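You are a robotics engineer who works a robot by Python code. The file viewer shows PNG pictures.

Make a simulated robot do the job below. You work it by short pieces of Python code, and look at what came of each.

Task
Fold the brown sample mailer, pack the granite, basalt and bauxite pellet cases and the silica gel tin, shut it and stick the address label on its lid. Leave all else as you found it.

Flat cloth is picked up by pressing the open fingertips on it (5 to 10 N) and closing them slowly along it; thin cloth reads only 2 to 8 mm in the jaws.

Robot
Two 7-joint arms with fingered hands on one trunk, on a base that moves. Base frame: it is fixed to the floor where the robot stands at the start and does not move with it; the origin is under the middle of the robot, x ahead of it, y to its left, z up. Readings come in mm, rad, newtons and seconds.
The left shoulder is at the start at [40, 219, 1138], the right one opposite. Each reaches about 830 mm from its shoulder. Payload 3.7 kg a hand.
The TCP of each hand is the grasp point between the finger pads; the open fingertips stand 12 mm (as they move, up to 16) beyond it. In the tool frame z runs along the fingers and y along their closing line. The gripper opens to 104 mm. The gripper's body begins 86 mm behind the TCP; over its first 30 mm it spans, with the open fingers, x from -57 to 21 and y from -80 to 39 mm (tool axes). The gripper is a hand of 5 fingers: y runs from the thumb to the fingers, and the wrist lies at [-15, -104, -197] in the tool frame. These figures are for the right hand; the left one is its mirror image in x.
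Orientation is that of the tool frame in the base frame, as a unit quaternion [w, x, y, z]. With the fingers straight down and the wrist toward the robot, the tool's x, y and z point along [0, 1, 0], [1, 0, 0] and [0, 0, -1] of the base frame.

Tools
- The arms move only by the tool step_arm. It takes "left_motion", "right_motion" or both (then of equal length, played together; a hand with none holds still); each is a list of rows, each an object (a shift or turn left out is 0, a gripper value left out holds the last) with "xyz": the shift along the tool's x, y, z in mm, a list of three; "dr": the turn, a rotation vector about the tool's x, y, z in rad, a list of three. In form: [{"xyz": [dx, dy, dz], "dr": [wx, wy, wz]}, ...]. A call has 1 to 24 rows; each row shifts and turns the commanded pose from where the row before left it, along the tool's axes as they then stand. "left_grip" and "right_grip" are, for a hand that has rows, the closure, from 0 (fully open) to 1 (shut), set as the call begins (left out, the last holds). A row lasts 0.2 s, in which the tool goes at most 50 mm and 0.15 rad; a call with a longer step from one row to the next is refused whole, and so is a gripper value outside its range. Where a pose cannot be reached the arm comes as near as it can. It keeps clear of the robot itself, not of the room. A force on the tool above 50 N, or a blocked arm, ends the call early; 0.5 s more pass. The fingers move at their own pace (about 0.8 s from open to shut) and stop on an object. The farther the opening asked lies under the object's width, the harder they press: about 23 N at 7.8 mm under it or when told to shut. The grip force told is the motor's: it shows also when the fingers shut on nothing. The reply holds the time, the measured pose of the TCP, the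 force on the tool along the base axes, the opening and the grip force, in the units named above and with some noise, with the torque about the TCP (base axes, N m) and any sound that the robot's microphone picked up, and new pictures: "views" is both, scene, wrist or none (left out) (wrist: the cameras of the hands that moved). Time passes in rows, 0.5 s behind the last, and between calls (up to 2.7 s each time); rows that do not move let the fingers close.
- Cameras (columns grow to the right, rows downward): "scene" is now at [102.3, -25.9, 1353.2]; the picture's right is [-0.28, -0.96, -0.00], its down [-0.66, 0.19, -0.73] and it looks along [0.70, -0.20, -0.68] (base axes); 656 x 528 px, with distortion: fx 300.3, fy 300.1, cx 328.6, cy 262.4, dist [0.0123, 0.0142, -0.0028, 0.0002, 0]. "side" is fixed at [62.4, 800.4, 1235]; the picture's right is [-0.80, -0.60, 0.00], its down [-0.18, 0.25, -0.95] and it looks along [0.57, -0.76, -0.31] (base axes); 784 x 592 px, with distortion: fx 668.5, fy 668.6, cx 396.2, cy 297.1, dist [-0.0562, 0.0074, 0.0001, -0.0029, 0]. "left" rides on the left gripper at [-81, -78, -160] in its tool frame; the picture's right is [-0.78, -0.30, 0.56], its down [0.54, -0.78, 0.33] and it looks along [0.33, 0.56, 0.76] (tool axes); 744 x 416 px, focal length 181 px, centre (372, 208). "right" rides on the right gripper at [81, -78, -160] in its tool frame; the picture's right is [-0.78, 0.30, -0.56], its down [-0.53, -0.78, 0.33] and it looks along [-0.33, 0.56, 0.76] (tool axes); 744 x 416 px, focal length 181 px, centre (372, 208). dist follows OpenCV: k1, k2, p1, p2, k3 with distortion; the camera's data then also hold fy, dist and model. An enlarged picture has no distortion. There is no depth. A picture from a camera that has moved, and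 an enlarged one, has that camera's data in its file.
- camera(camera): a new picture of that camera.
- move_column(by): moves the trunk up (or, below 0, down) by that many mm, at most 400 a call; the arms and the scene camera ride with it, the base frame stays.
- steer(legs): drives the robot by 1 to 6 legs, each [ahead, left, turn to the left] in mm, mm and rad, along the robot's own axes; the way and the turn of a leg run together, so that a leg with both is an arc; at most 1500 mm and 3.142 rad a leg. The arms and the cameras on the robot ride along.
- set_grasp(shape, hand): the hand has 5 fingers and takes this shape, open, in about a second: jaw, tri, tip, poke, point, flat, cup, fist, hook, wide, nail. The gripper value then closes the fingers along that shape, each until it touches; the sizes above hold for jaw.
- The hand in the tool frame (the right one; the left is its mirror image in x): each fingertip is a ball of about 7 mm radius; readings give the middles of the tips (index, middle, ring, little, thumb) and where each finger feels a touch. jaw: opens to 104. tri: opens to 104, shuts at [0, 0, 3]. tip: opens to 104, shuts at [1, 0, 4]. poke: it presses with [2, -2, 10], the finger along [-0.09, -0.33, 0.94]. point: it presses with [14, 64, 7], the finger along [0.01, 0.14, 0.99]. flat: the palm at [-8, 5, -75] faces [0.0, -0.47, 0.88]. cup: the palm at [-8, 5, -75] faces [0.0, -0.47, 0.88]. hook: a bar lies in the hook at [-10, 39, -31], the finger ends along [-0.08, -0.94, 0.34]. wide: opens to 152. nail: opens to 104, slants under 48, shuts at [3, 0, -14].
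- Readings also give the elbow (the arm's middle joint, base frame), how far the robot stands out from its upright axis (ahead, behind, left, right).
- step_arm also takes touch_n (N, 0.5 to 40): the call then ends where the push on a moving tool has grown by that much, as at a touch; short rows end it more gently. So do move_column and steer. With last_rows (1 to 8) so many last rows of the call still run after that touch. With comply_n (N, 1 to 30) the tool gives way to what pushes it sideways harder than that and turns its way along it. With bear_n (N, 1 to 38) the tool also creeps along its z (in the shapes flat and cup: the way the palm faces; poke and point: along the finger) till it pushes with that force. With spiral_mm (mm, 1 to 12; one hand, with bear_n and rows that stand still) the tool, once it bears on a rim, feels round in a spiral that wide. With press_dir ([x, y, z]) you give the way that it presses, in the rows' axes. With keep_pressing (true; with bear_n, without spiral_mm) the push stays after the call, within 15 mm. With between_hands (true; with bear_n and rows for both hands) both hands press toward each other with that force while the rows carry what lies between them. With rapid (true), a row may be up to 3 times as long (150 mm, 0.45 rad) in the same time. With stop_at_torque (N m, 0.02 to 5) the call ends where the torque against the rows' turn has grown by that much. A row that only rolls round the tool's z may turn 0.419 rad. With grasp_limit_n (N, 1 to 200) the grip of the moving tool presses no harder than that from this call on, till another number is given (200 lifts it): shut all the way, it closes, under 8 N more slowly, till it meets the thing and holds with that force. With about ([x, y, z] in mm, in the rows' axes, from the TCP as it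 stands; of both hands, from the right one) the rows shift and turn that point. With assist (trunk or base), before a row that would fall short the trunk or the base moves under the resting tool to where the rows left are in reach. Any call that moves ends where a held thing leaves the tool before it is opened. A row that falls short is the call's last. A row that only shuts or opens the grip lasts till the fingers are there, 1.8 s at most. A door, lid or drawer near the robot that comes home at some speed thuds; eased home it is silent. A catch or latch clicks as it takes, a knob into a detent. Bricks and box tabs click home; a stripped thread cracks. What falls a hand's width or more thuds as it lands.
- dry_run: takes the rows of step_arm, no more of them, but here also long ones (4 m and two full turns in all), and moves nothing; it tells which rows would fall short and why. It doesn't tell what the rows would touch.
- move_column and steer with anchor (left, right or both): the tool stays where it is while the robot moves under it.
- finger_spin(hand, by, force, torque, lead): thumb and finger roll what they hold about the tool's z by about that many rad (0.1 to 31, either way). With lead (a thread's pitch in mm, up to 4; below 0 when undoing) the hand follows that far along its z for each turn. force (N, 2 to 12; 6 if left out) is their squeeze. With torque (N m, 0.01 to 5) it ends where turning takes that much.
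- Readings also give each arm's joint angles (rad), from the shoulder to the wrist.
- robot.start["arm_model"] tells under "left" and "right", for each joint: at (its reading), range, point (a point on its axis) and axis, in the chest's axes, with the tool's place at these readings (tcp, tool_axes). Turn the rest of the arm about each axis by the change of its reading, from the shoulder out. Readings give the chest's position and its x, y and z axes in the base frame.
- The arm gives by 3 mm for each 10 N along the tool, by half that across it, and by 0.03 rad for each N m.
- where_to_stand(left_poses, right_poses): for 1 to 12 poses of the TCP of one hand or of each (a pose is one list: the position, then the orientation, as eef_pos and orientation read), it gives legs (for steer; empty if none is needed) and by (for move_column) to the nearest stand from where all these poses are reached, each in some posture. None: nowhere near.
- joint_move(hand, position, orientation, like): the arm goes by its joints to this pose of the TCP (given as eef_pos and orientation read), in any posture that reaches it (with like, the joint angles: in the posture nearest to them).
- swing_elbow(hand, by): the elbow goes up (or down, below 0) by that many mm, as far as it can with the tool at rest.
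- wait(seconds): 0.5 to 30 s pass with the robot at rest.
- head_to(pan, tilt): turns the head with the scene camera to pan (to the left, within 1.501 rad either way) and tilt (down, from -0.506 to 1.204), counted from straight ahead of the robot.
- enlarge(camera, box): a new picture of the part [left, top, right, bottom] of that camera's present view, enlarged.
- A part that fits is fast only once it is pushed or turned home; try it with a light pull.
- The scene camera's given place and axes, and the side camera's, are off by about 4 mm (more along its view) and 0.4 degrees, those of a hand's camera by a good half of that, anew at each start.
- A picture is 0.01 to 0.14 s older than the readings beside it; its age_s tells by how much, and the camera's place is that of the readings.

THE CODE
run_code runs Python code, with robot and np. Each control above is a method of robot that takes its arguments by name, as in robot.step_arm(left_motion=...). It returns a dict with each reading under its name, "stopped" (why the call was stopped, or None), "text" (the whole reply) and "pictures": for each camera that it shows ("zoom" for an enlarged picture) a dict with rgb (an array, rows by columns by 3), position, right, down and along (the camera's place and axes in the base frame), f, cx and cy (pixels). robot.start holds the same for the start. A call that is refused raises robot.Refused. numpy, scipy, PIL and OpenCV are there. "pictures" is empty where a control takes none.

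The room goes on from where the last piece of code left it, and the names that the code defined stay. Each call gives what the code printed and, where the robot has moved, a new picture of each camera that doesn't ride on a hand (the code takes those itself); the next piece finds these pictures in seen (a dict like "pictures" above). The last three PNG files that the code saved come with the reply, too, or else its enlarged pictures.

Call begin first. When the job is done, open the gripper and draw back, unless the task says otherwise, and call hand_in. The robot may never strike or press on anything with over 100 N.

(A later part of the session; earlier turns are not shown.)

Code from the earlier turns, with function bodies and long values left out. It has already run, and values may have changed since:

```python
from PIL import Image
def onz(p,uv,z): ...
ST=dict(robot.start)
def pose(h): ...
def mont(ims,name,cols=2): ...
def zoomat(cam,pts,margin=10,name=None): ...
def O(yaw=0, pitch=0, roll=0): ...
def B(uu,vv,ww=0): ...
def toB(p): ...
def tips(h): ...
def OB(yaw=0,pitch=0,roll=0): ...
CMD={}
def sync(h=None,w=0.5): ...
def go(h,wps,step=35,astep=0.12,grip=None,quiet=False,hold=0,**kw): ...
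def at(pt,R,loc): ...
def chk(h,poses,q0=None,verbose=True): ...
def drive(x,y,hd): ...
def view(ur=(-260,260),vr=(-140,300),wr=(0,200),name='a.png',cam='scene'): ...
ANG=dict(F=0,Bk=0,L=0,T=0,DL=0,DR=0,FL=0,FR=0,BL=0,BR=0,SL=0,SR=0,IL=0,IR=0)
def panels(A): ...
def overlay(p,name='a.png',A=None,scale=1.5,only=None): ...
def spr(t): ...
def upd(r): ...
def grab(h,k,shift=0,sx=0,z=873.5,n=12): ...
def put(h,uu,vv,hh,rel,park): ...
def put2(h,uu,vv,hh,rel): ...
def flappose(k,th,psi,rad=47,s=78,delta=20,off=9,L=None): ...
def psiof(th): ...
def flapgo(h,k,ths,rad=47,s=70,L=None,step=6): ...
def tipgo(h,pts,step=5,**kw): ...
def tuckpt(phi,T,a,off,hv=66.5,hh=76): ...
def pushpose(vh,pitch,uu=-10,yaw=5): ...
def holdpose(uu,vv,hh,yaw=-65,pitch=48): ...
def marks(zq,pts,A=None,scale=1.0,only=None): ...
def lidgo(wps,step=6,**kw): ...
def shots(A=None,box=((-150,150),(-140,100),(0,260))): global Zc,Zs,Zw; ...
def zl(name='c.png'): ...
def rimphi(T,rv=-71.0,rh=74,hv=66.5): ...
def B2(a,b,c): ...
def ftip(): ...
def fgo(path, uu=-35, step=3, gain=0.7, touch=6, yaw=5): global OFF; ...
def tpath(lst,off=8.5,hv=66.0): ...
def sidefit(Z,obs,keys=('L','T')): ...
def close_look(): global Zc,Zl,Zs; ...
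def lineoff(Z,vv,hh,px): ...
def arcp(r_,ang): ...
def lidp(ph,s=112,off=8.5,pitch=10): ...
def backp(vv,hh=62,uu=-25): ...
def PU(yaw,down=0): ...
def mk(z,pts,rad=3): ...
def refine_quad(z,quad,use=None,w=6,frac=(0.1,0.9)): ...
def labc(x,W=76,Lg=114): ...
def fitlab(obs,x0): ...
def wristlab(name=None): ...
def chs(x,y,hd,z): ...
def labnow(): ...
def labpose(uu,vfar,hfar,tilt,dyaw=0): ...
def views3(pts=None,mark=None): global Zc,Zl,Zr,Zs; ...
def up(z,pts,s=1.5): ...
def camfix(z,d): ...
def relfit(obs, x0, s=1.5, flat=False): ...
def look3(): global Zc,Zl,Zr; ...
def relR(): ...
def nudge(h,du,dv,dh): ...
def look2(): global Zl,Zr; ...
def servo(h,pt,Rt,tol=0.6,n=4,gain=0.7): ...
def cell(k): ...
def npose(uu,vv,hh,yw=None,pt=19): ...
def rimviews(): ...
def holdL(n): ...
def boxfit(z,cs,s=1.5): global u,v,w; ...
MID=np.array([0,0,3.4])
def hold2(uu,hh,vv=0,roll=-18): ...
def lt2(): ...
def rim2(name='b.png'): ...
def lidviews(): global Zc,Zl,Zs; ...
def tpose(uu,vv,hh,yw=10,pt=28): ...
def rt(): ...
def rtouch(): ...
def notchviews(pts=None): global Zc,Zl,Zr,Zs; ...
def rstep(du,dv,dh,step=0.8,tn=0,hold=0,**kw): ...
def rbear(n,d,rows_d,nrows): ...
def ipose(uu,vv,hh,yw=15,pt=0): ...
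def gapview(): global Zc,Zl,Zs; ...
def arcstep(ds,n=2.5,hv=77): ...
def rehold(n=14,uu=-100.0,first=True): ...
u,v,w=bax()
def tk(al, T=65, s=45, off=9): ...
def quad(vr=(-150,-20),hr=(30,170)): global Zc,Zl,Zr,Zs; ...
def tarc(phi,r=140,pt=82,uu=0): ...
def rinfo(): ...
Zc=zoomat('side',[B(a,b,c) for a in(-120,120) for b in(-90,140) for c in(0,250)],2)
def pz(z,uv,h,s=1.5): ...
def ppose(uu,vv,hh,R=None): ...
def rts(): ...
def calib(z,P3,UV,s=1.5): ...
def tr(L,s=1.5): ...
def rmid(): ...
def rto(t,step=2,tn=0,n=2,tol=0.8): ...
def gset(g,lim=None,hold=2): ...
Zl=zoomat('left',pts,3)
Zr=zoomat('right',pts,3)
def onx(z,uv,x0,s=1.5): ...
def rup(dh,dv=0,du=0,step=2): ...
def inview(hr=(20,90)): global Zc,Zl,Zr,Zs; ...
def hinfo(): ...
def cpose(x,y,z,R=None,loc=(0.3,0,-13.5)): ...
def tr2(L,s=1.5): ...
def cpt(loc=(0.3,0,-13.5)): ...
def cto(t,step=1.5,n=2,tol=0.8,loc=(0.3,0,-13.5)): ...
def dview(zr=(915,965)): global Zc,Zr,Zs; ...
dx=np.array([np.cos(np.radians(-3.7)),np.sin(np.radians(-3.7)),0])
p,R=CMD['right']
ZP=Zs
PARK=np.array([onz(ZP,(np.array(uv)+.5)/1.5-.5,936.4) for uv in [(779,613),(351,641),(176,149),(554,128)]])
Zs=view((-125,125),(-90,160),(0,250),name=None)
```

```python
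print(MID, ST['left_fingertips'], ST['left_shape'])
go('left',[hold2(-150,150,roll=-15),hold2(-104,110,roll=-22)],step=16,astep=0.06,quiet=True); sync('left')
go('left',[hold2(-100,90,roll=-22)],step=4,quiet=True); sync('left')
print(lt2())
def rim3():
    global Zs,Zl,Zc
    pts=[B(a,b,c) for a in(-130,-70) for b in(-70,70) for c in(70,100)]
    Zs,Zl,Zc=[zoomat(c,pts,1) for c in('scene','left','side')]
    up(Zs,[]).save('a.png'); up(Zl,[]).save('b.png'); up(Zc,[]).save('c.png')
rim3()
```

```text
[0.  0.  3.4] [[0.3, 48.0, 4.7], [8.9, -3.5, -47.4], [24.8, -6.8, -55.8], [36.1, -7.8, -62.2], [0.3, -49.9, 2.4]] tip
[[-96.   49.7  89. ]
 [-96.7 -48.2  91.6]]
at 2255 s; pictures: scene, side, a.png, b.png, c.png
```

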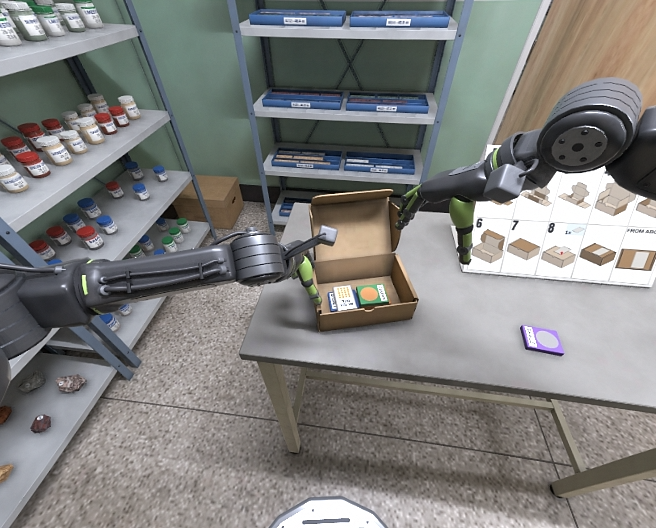

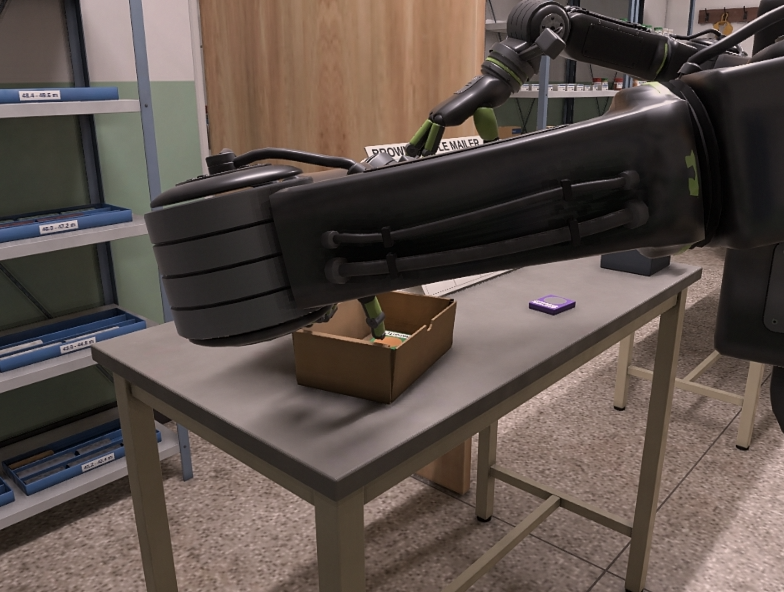

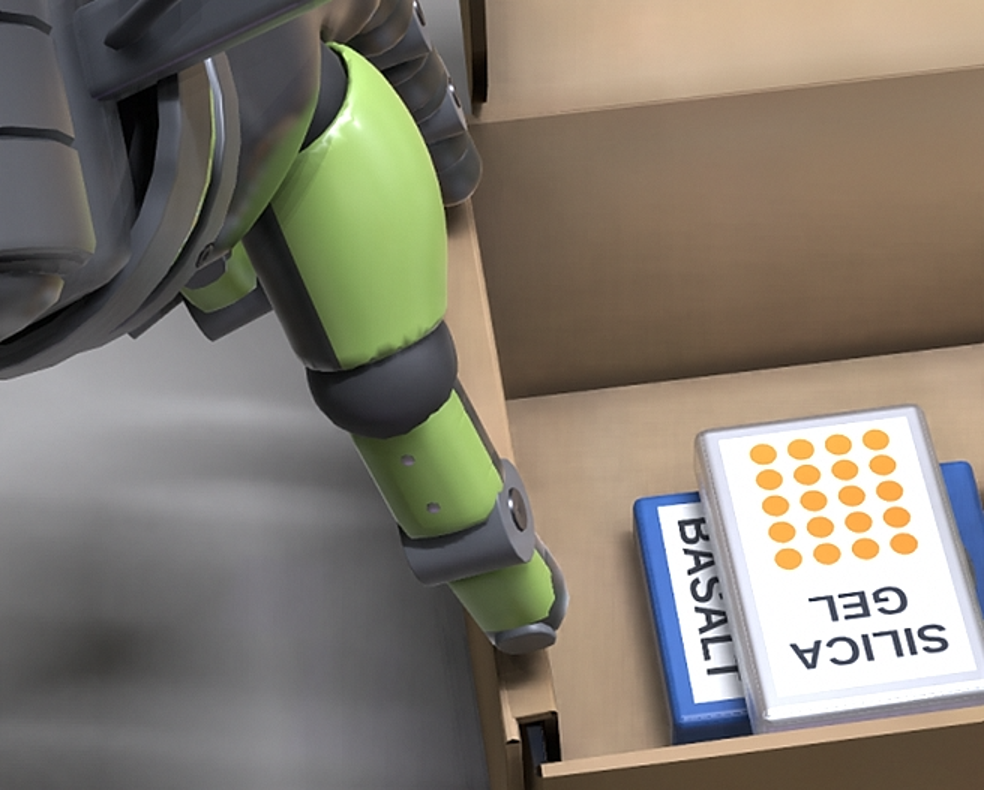

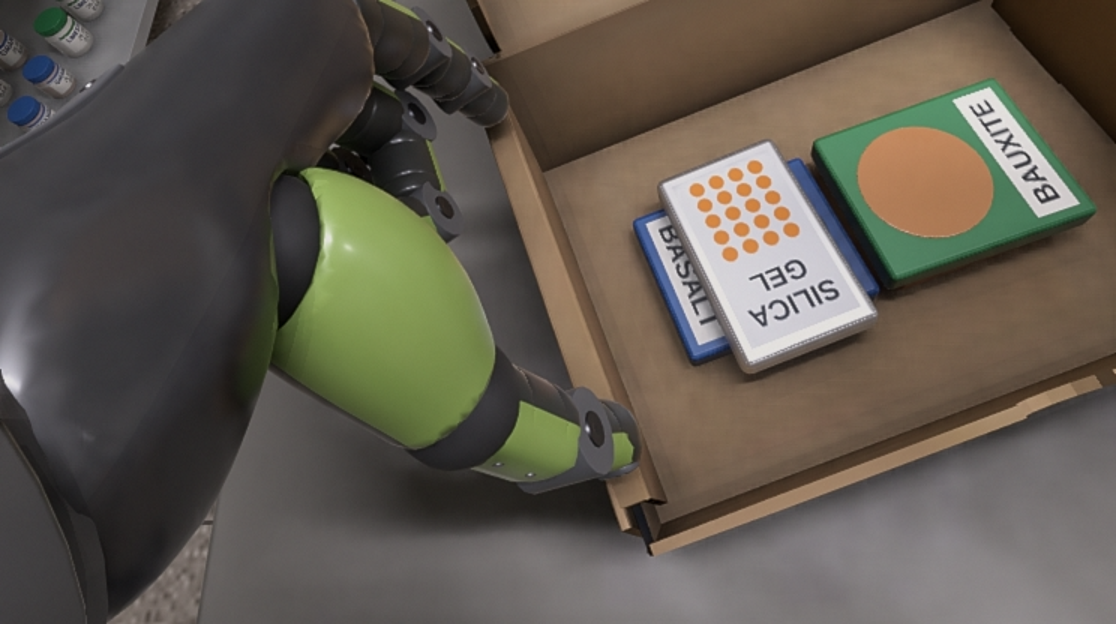

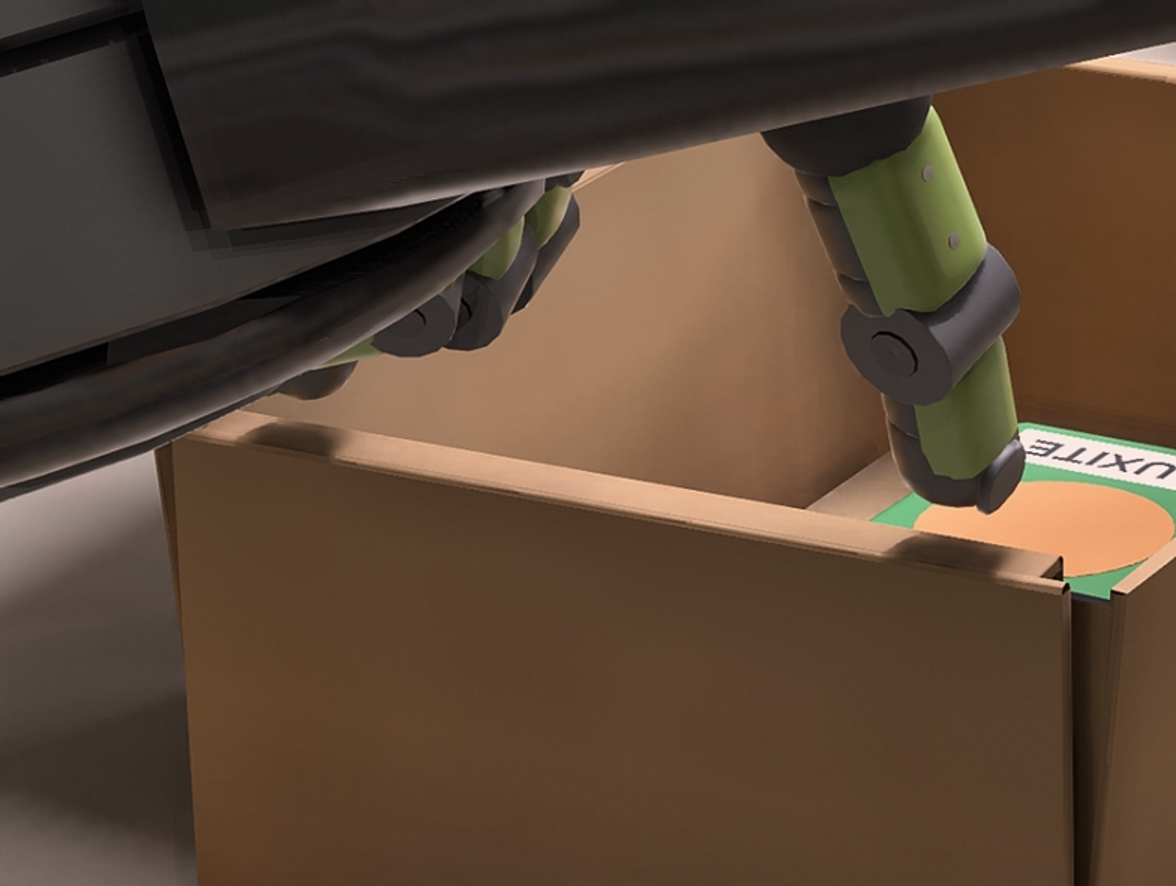

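```python
go('left',[at(B2(-100.3,0,88),OB(0,1.5,-22),MID)],step=2,astep=0.02,quiet=True); sync('left'); print(lt2())
p,R=CMD['left']; go('left',(p+[0,0,-10],R),step=1,touch_n=2,quiet=True)
holdL(12); upd(robot.wait(seconds=1.5)); print(lt2().ravel(),ST['left_mean force'],ST.get('left_touch'))
FT=np.array([-10.2,58.8,3.2]); HV=71.0
def lidpt(al,s,n,hv=None):
    a=np.radians(al); hv=HV if hv is None else hv
    return np.array([hv-s*np.cos(a)-n*(-np.sin(a)), 76+s*np.sin(a)+n*np.cos(a)])
def fpose(vh,pt,uu=5,yw=5): return at(B2(uu,vh[0],vh[1]),OB(yw,pt),FT)
for al,s,n in [(129,115,25),(110,115,18),(90,115,12),(60,115,9),(30,115,9),(10,115,9)]: print(al,np.round(lidpt(al,s,n),1))
P=panels(ANG); print(np.round([toB(t) for t in P['T'][[0,3]]],1), np.round(toB(P['L'][0]),1))
ps=[fpose((60,320),0,uu=60),fpose((180,290),-12),fpose((180,170),-15),fpose(lidpt(110,115,18),-12),fpose(lidpt(90,115,12),-8),fpose(lidpt(60,115,9),0),fpose(lidpt(30,115,9),8),fpose(lidpt(10,115,9),12)]
chk('right',ps)
```

```text
[[-97.6  48.8  86.3]
 [-97.6 -49.2  86.3]]
L p=[576.7 230.1 947.8] F=[0.3 0.2 1. ] gap=83.5 gf=0.1 |  left_touch: [-, -, -, -, [3.1, -54.6, 10.6]] / stopped in row 5 (left hand): the force on the tool changed by as much as was asked; the commanded pose now lies on the row's line, as far along as the tool got
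     err [-0.1  0.6  8.1] 0.0
holder [-97.2  49.1  84.2] [1.56, 2.26, 10.36]
[-98.   48.5  84.  -97.2 -49.2  84.5] [1.33, 1.26, 12.45] [None, None, None, None, [3.6, -54.4, 10.2]]
129 [162.8 149.6]
110 [127.2 177.9]
90 [ 83. 191.]
60 [ 21.3 180.1]
30 [-24.1 141.3]
10 [-40.7 104.8]
[[-88.  152.2 177.4]
 [-68.  108.8 228.4]] [-92.   71.   75.9]
[ 608.   76. 1183.] e=0.001 [ 1.95  0.72 -1.55  1.67  1.43 -1.34  0.78] elbow [ 359. -207. 1308.]
[ 717.  154. 1165.] e=0.000 [ 1.86  0.09 -1.57  0.58  1.58 -1.41  0.29] elbow [ 416.  -17. 1304.]
[ 718.  154. 1048.] e=0.000 [ 1.68  0.14 -1.62  0.7   1.53 -1.27  0.37] elbow [ 427.  -32. 1248.]
[ 665.  144. 1053.] e=0.000 [ 1.73  0.38 -1.66  1.22  1.45 -1.24  0.67] elbow [ 416. -108. 1260.]
[ 621.  135. 1062.] e=0.001 [ 1.78  0.52 -1.68  1.55  1.37 -1.22  0.88] elbow [ 400. -152. 1271.]
[ 559.  122. 1043.] e=0.000 [ 1.78  0.7  -1.74  1.98  1.11 -1.19  1.19] elbow [ 375. -201. 1265.]
[515. 113. 996.] e=0.000 [ 1.67  0.79 -1.82  2.25  0.71 -1.21  1.48] elbow [ 363. -224. 1233.]
[499. 110. 956.] e=0.000 [ 1.54  0.8  -1.9   2.31  0.43 -1.24  1.6 ] elbow [ 360. -228. 1202.]
at 2261 s; pictures: scene, side
```

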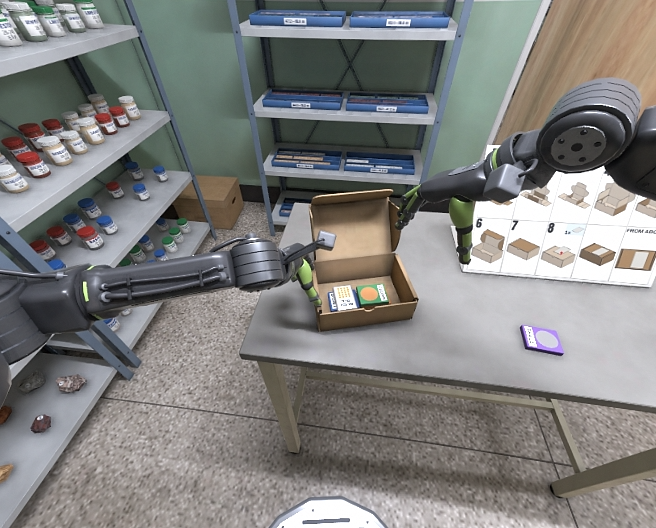

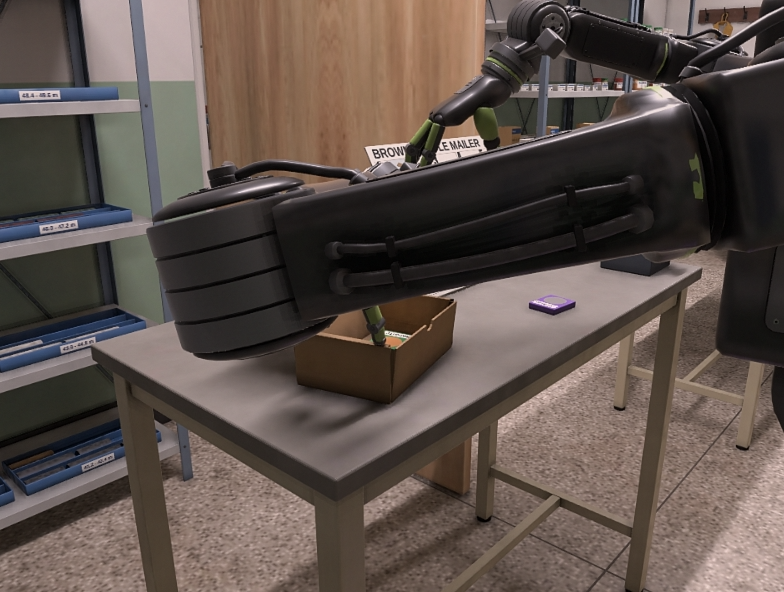

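```python
sync('left',0); p,R=CMD['left']
go('left',(p+[0,0,16]-1*u,R),step=4,quiet=True); sync('left')
go('left',[at(B2(-100.3,0,90),OB(0,-0.3,-22),MID)],step=2,astep=0.02,quiet=True); sync('left'); print(lt2())
e=np.array([-97.2,0.5])-lt2().mean(0)[:2]; p,R=CMD['left']; go('left',(p+e[0]*u+e[1]*v,R),step=2,quiet=True)
p,R=CMD['left']; go('left',(p+[0,0,-12],R),step=1,touch_n=2,quiet=True)
holdL(12); upd(robot.wait(seconds=1.5)); print(lt2().ravel(),ST['left_mean force'],ST.get('left_touch'))
sync('right')
go('right',[fpose((60,320),0,uu=80),fpose((182,290),-10,uu=18),fpose((182,215),-13,uu=18)],step=18,astep=0.06)
print(np.round([toB(t) for t in tips('right')],1))
def big():
    global Zs,Zc,Zr,Zl
    pts=[B(a,b,c) for a in(-125,125) for b in(-110,170) for c in(0,250)]
    Zs=zoomat('scene',pts,2); Zr=robot.camera(camera='right')['pictures']['right']; Zl=robot.camera(camera='left')['pictures']['left']; Zc=zoomat('side',pts,2)
    mont([Image.fromarray(z['rgb']) for z in (Zs,Zc,Zr,Zl)],'a.png')
big()
```

```text
L p=[574.  229.7 953. ] F=[0.9 0.4 0.1] gap=82.5 gf=0.0 |  
     err [ -2.3  -1.3 -10.9] 1.0
[[-97.9  49.2  91.2]
 [-98.2 -47.5  92.2]]
L p=[577.9 230.1 947.8] F=[-1.1  0.   0.1] gap=82.5 gf=0.1 |  left_touch: [[3.0, 51.5, 10.0], -, -, -, -] / stopped in row 11 (left hand): the force on the tool changed by as much as was asked; the commanded pose now lies on the row's line, as far along as the tool got
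     err [0.9 0.6 3.9] 0.2
holder [-97.2  51.1  82.3] [-0.46, 1.46, 10.28]
[-97.   51.2  82.3 -97.2 -48.2  84.2] [-0.15, 0.9, 12.67] [[1.0, 53.7, 10.1], None, None, None, [4.1, -54.4, 10.7]]
R p=[ 721.1  142.5 1092. ] F=[-0.1  0.8  0.3] gap=103.1 gf=0.1 |  left_still pressing with: 12 / left_touch: [[2.2, 53.5, 10.0], -, -, -, [2.3, -55.2, 9.3]]
     err [-0.4  0.6  0.7] 0.2
[[  4.3 179.3 216.3]
 [ 20.3 182.2 215.8]
 [ 37.8 185.4 219.4]
 [ 53.2 187.9 237.7]
 [ 20.5  67.  242.8]]
at 2275 s; pictures: scene, side, a.png
```

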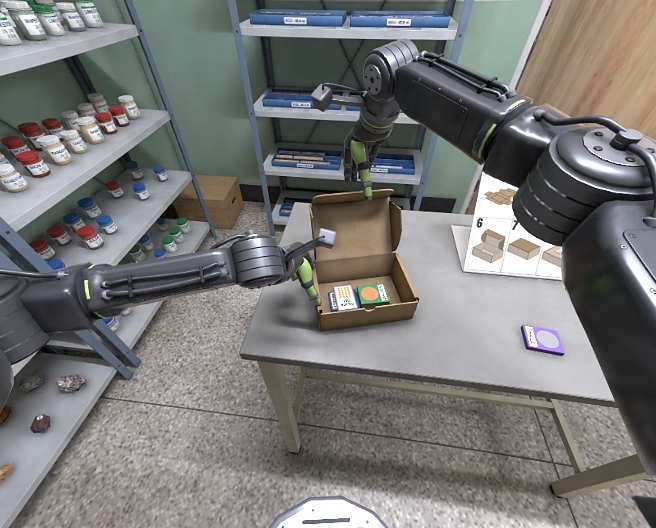

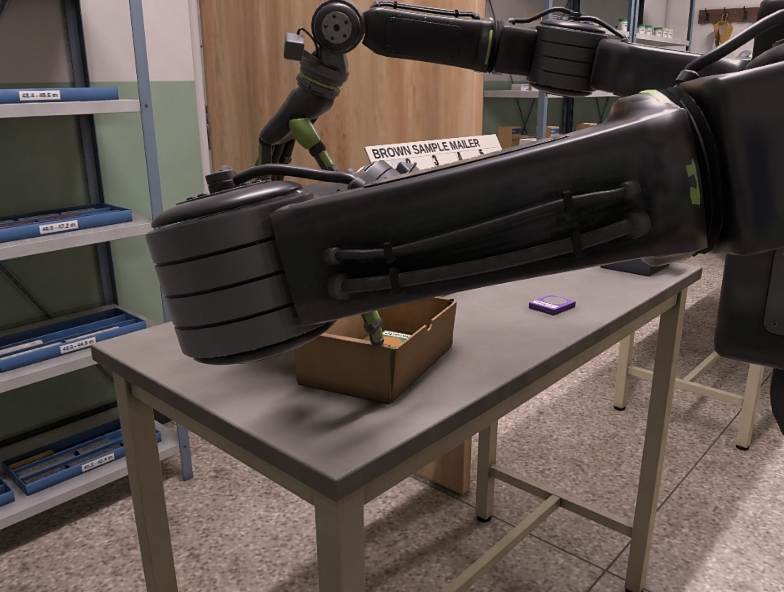

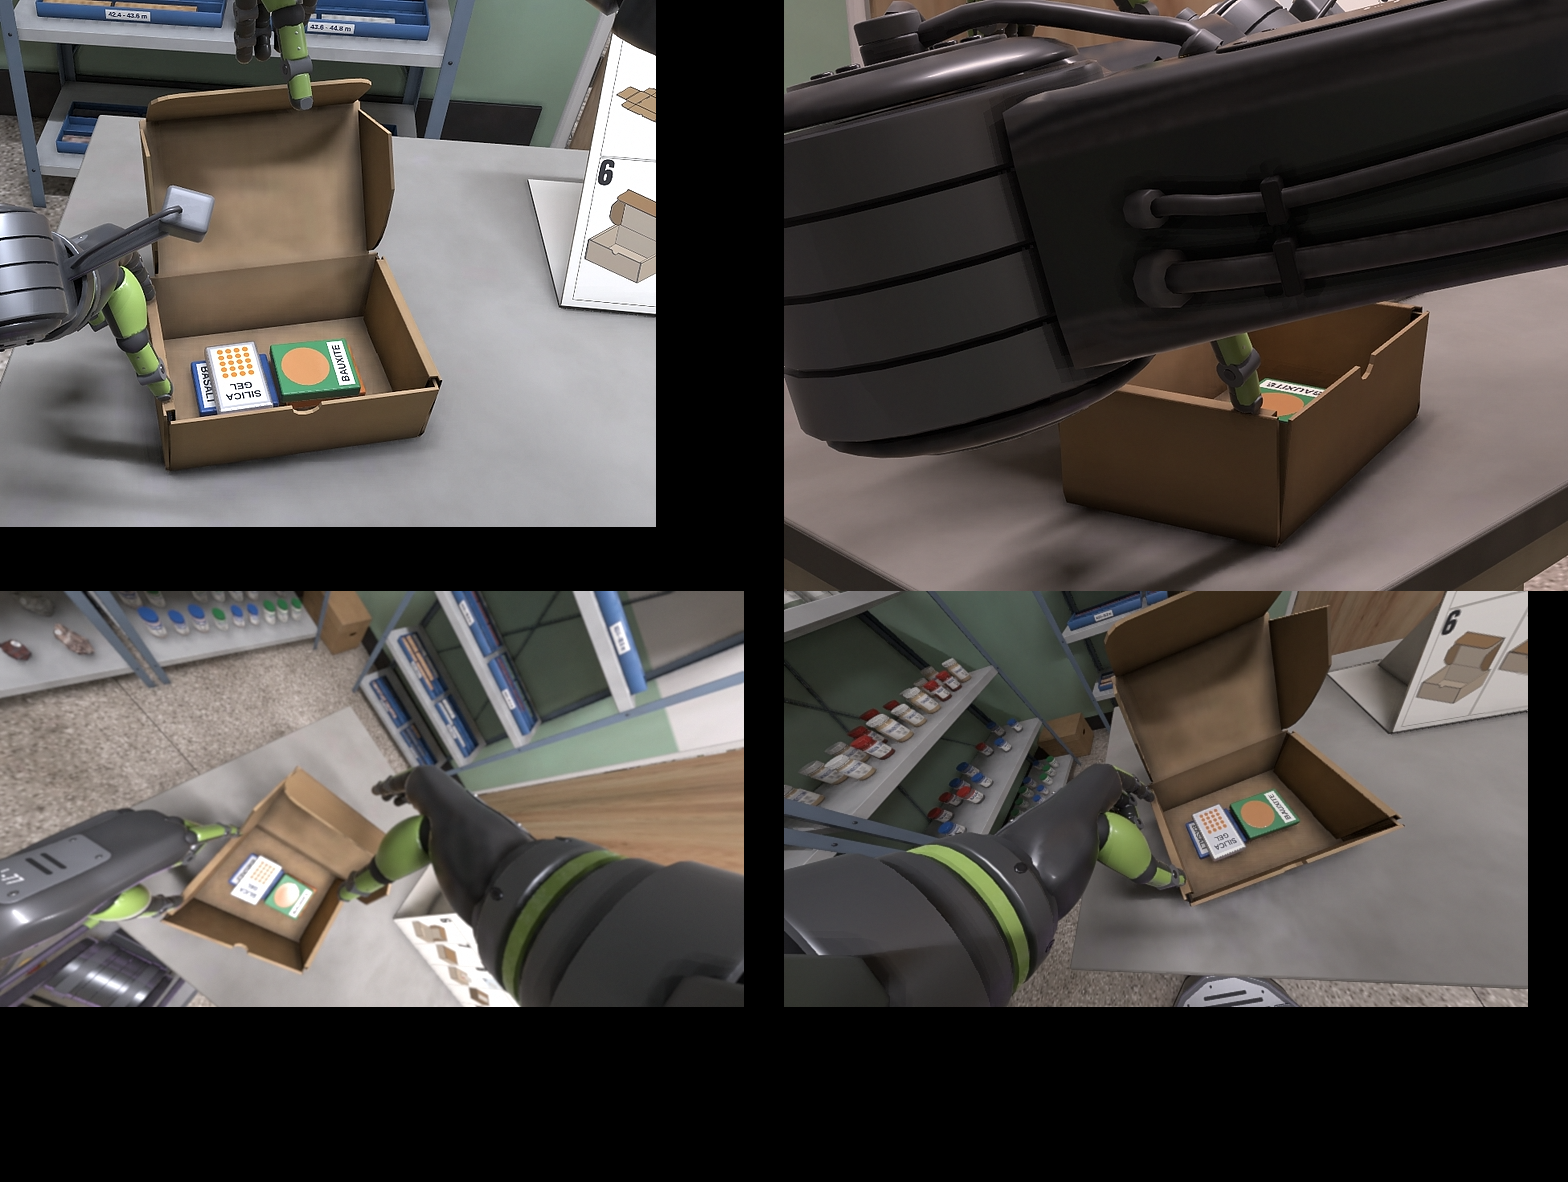

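```python
def finfo():
    ST.pop('right_touch',None); upd(robot.wait(seconds=0.5)); F=np.array(ST['right_mean force'])
    print('mid',np.round(toB(tips('right')[1]),1),'F(uvh)',np.round([F@u,F@v,F[2]],1),'touch',rtouch(),'| holder',lt2().ravel(),np.round(ST['left_mean force'],1))
go('right',[fpose((180,164),-14,18,2)],step=8,quiet=True); finfo()
go('right',[fpose((163,160),-14,18,2),fpose(lidpt(122,117,17),-14,18,2),fpose(lidpt(112,117,15),-13,18,2)],step=3.5,quiet=True); finfo()
go('right',[fpose(lidpt(100,116,13),-11,18,2),fpose(lidpt(88,115,11),-8,18,2),fpose(lidpt(76,115,9.5),-4,18,2)],step=4.5,quiet=True); finfo()
big()
```

```text
mid [ 20.5 180.1 163.2] F(uvh) [-0.  -0.2 -0.4] touch None | holder [-97.9  50.2  82.7 -98.6 -47.2  83.8] [-1.   0.5 11.6]
mid [ 20.1 129.7 179.8] F(uvh) [0.1 0.4 0.6] touch [(0, [-1.7, -9.2, 16.6])] | holder [-97.8  50.1  82.6 -98.6 -47.3  83.7] [-0.1  0.4 12.2]
mid [ 20.1  51.  190.2] F(uvh) [-0.   0.9  0.3] touch [(0, [0.3, -5.6, -1.3])] | holder [-97.2  49.8  81.4 -98.8 -47.6  83.9] [-1.5  1.2 11.8]
at 2287 s; pictures: scene, side, a.png
```

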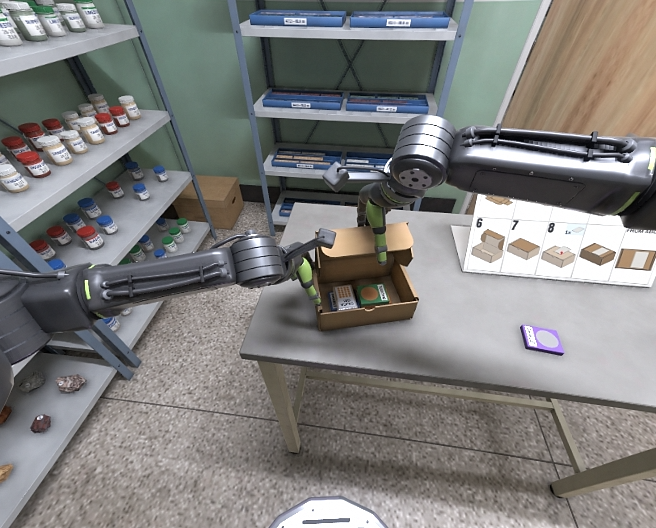

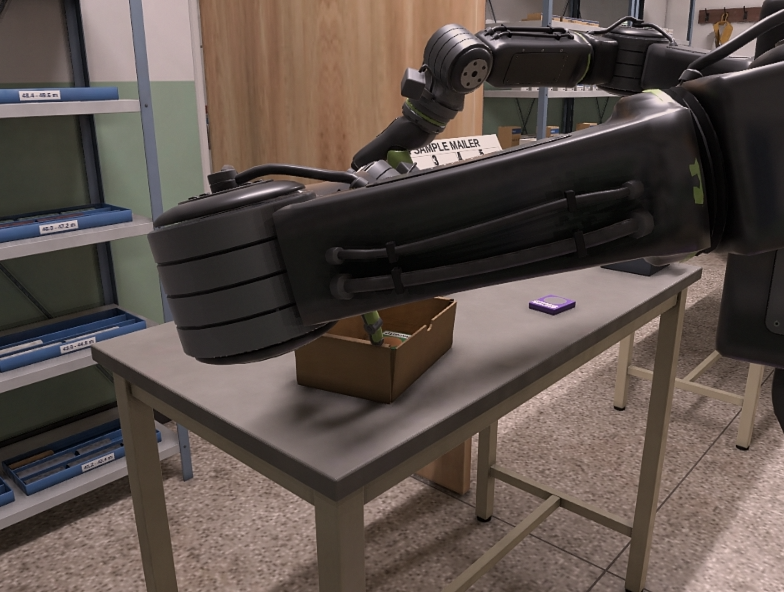

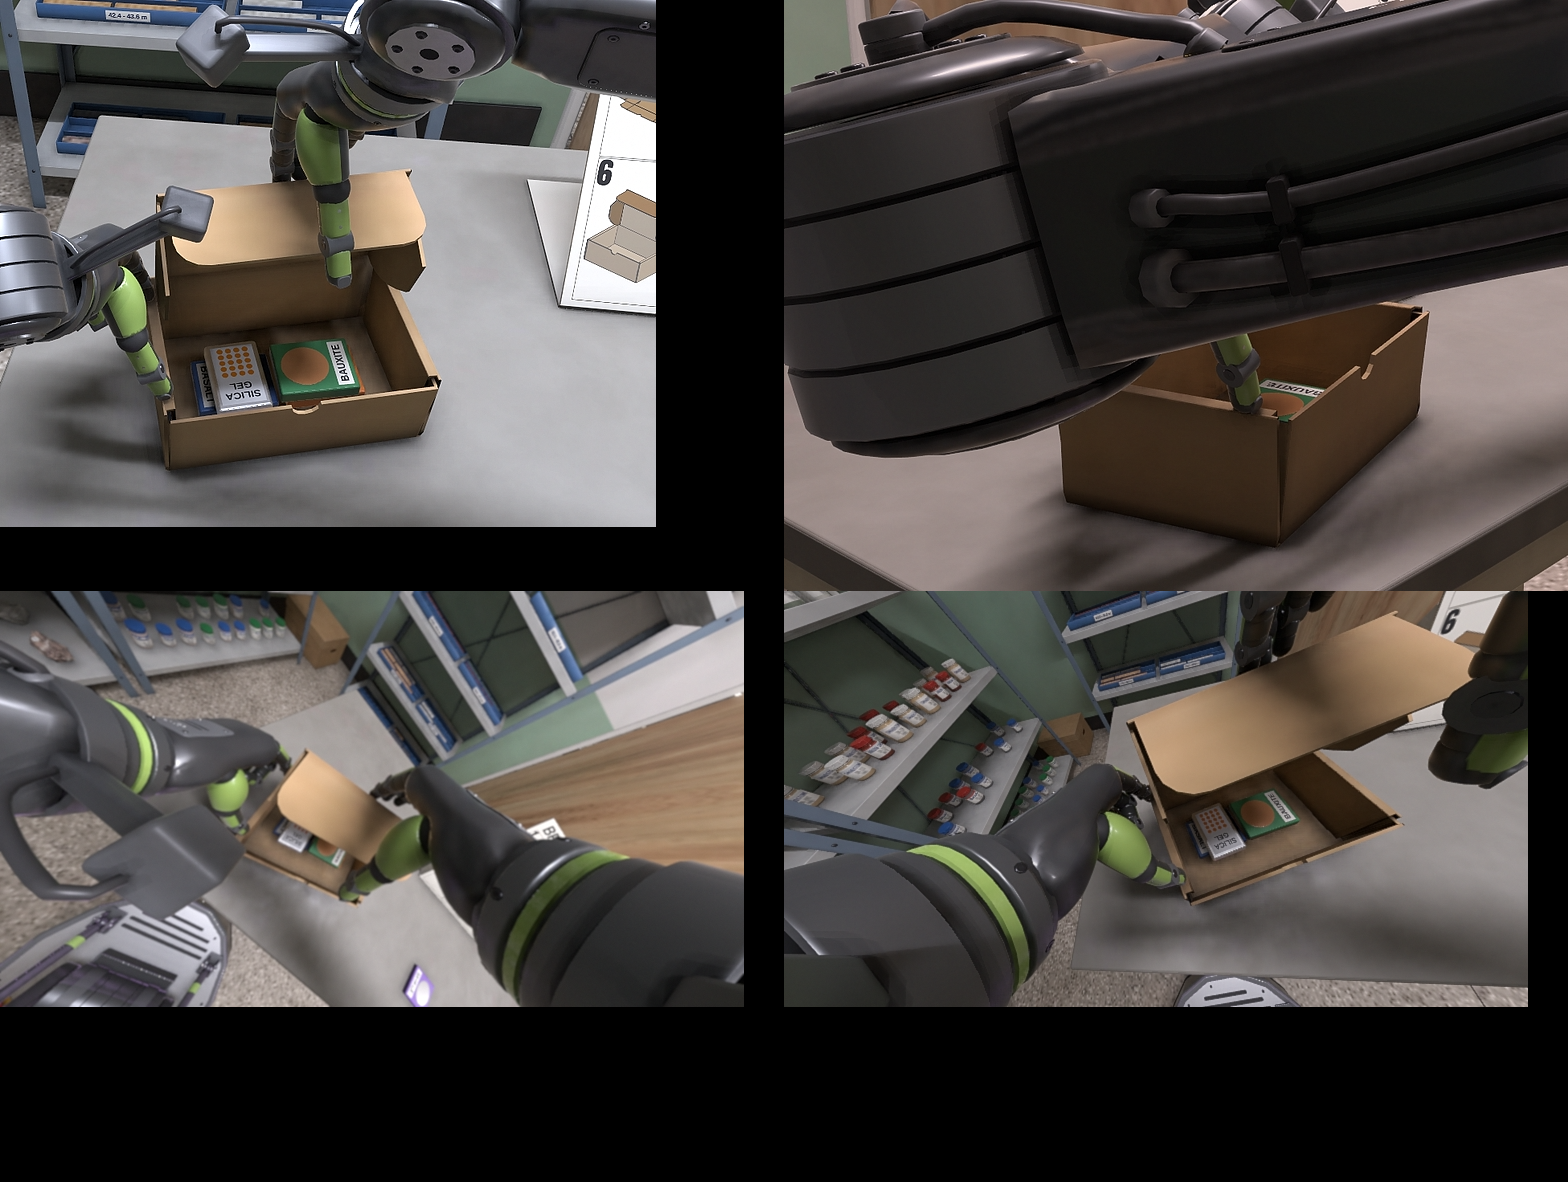

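```python
for al,pt in [(69,-2),(63,0),(57,2),(51,4),(45,6)]:
    go('right',[fpose(lidpt(al,115,9),pt,20,2)],step=3,quiet=True); finfo()
    if np.linalg.norm(ST['right_mean force'])>2.6: break
def flaps():
    global Zs,Zl,Zr
    a=zoomat('scene',[B(a,b,c) for a in(-115,-70) for b in(-50,70) for c in(60,150)],1); b=zoomat('scene',[B(a,b,c) for a in(70,115) for b in(-50,70) for c in(60,150)],1)
    c=zoomat('left',[B(a,b,c) for a in(-115,-70) for b in(-60,70) for c in(60,150)],1); d=zoomat('side',[B(a,b,c) for a in(-105,105) for b in(-90,40) for c in(50,130)],1)
    mont([Image.fromarray(q['rgb']) for q in(a,b,c,d)],'a.png')
flaps()
```

```text
mid [ 23.4  39.7 185.4] F(uvh) [0.3 0.5 0.4] touch [(0, [0.2, -5.7, -1.8])] | holder [-98.2  50.2  82.7 -98.7 -47.5  83.8] [-1.1  1.6 11.8]
mid [ 24.9  25.5 181.4] F(uvh) [-0.1  0.8  0.2] touch [(0, [1.2, -5.8, -3.0]), (1, [-0.3, -5.5, -2.3])] | holder [-97.9  50.1  83.  -98.5 -47.6  83.6] [-2.4  1.7 12.2]
mid [ 23.8  15.8 174.1] F(uvh) [-0.1  0.9  0.5] touch [(0, [-0.9, -5.5, -4.2]), (1, [-0.0, -4.8, -2.4])] | holder [-98.3  50.1  82.8 -98.8 -47.6  83.8] [-1.9  2.2 11.7]
mid [ 22.6   7.2 169.2] F(uvh) [-0.2  1.2  0.5] touch [(0, [0.3, -5.3, -3.4])] | holder [-97.9  50.   82.9 -98.9 -47.7  83.6] [-2.   1.7 12.2]
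mid [ 21.8  -4.7 162.9] F(uvh) [0.4 1.  0.5] touch [(0, [0.9, -4.2, -4.4]), (1, [1.3, -3.4, -5.0])] | holder [-98.5  50.7  81.9 -99.  -47.   82.7] [-2.4  2.2 12. ]
at 2298 s; pictures: scene, side, a.png
```

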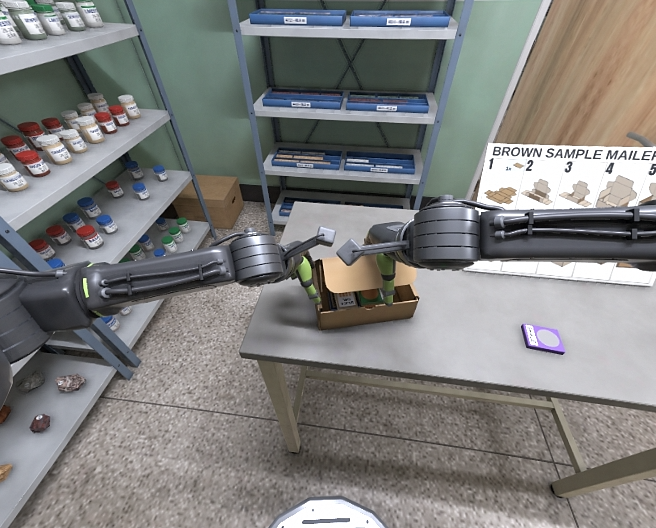

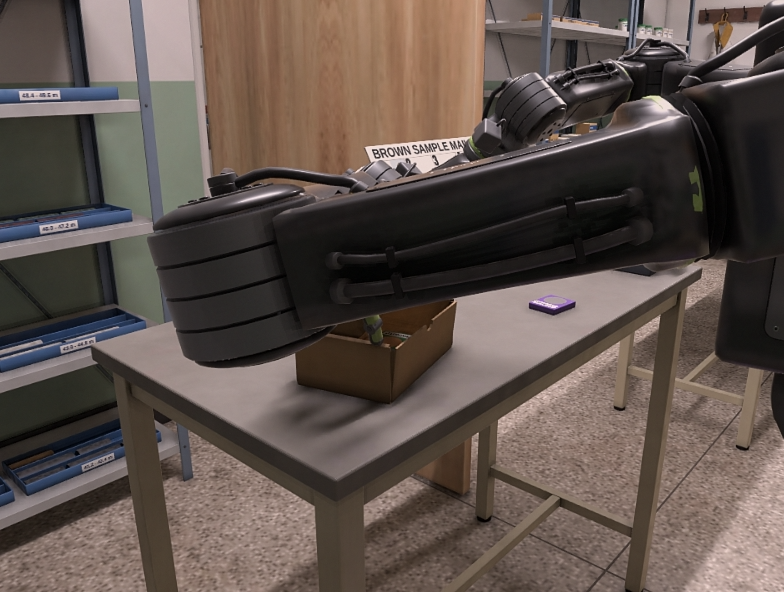

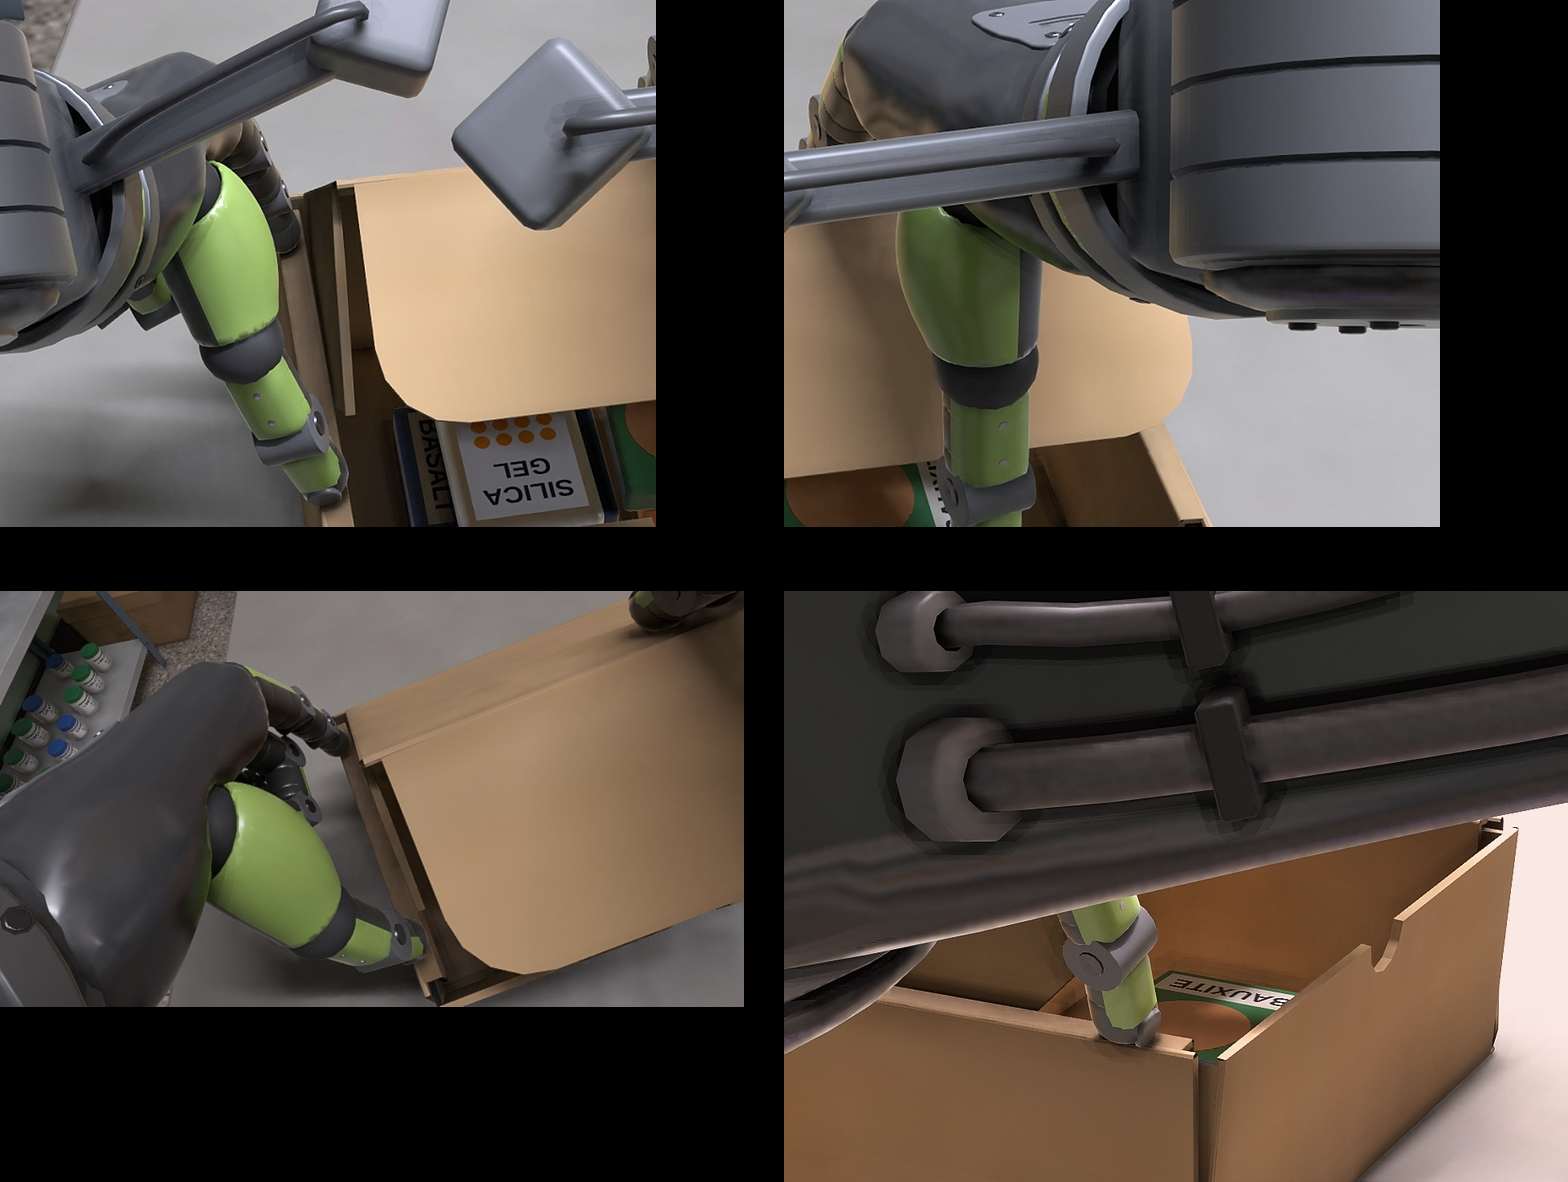

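```python
def floc(): return np.array(ST['right_fingertips'][1])
def fpose2(vh,pt,uu=20,yw=2,loc=None): return at(B2(uu,vh[0],vh[1]),OB(yw,pt),floc() if loc is None else loc)
def tinfo():
    ST.pop('right_touch',None); upd(robot.wait(seconds=0.5)); F=np.array(ST['right_mean force']); T_=[toB(t) for t in tips('right')]
    print('mid',np.round(T_[1],1),'th',np.round(T_[4],1),'gf',ST['right_grasp_force'],'F',np.round([F@u,F@v,F[2]],1),'t',rtouch(),'| h',lt2().ravel())
go('right',[fpose(lidpt(46,108,9),-2,20,2)],step=3,astep=0.03,quiet=True); tinfo()
for g in (0.1,0.2,0.3,0.4,0.48):
    loc=floc().copy(); loc[1]=59-51.5*g; loc[2]=4.2
    go('right',[fpose2(lidpt(45,106,9),-2,loc=loc)],step=2.6,grip=g,quiet=True,hold=1); tinfo()
print(ST['right_fingertips'])
def tuckview():
    global Zs,Zl,Zr,Zc
    Zs=zoomat('scene',[B(a,b,c) for a in(-105,105) for b in(-90,0) for c in(60,170)],1)
    Zl=zoomat('left',[B(a,b,c) for a in(-105,40) for b in(-90,0) for c in(60,170)],1)
    Zr=zoomat('right',[B(a,b,c) for a in(-105,105) for b in(-90,0) for c in(60,170)],1)
    Zc=zoomat('side',[B(a,b,c) for a in(-105,105) for b in(-90,-30) for c in(55,130)],1)
    mont([Image.fromarray(q['rgb']) for q in(Zs,Zc,Zr,Zl)],'a.png')
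tuckview()
```

```text
mid [ 23.    2.  160.5] th [  16.  -116.2  166.3] gf 0.0 F [-0.1  0.8  0.6] t [(0, [-0.6, -4.3, -4.9]), (1, [-0.1, -4.4, -3.8])] | h [-98.1  50.4  82.4 -98.8 -47.1  82.7]
mid [ 18.6   2.8 158.4] th [  11.7 -107.5  164.7] gf 0.0 F [0.5 0.7 0.3] t [(0, [-0.6, -4.1, -4.9]), (1, [0.4, -5.7, -4.2])] | h [-98.2  50.2  82.4 -98.7 -46.   82.6]
mid [ 20.6   4.3 158.3] th [ 13.7 -95.2 163.3] gf 0.0 F [-0.1  0.3  0.5] t [(1, [-0.4, -5.6, -3.4])] | h [-98.2  50.7  80.8 -99.  -45.9  83.5]
mid [ 22.6   3.6 159.1] th [ 14.1 -84.3 163.3] gf 0.1 F [-0.3  0.6  0.4] t [(0, [0.8, -4.6, -3.6])] | h [-97.7  50.   82.4 -98.2 -45.8  82.4]
mid [ 21.1   1.4 157. ] th [ 13.3 -75.3 160.3] gf 0.1 F [0.3 0.5 0.1] t [(1, [1.4, -3.0, -4.4])] | h [-98.3  50.9  80.8 -98.5 -46.2  83.2]
mid [ 21.3   3.2 159.3] th [ 12.9 -67.6 163. ] gf 0.1 F [-0.1  0.5  0.5] t [(0, [0.8, -5.2, -4.9])] | h [-98.3  50.9  80.8 -98.5 -46.2  83.2]
[[6.5, 34.7, 4.1], [-10.5, 35.0, 4.2], [-26.7, 34.7, 0.3], [-43.4, 37.3, -12.2], [0.3, -35.5, 3.3]]
at 2308 s; pictures: scene, side, a.png
```

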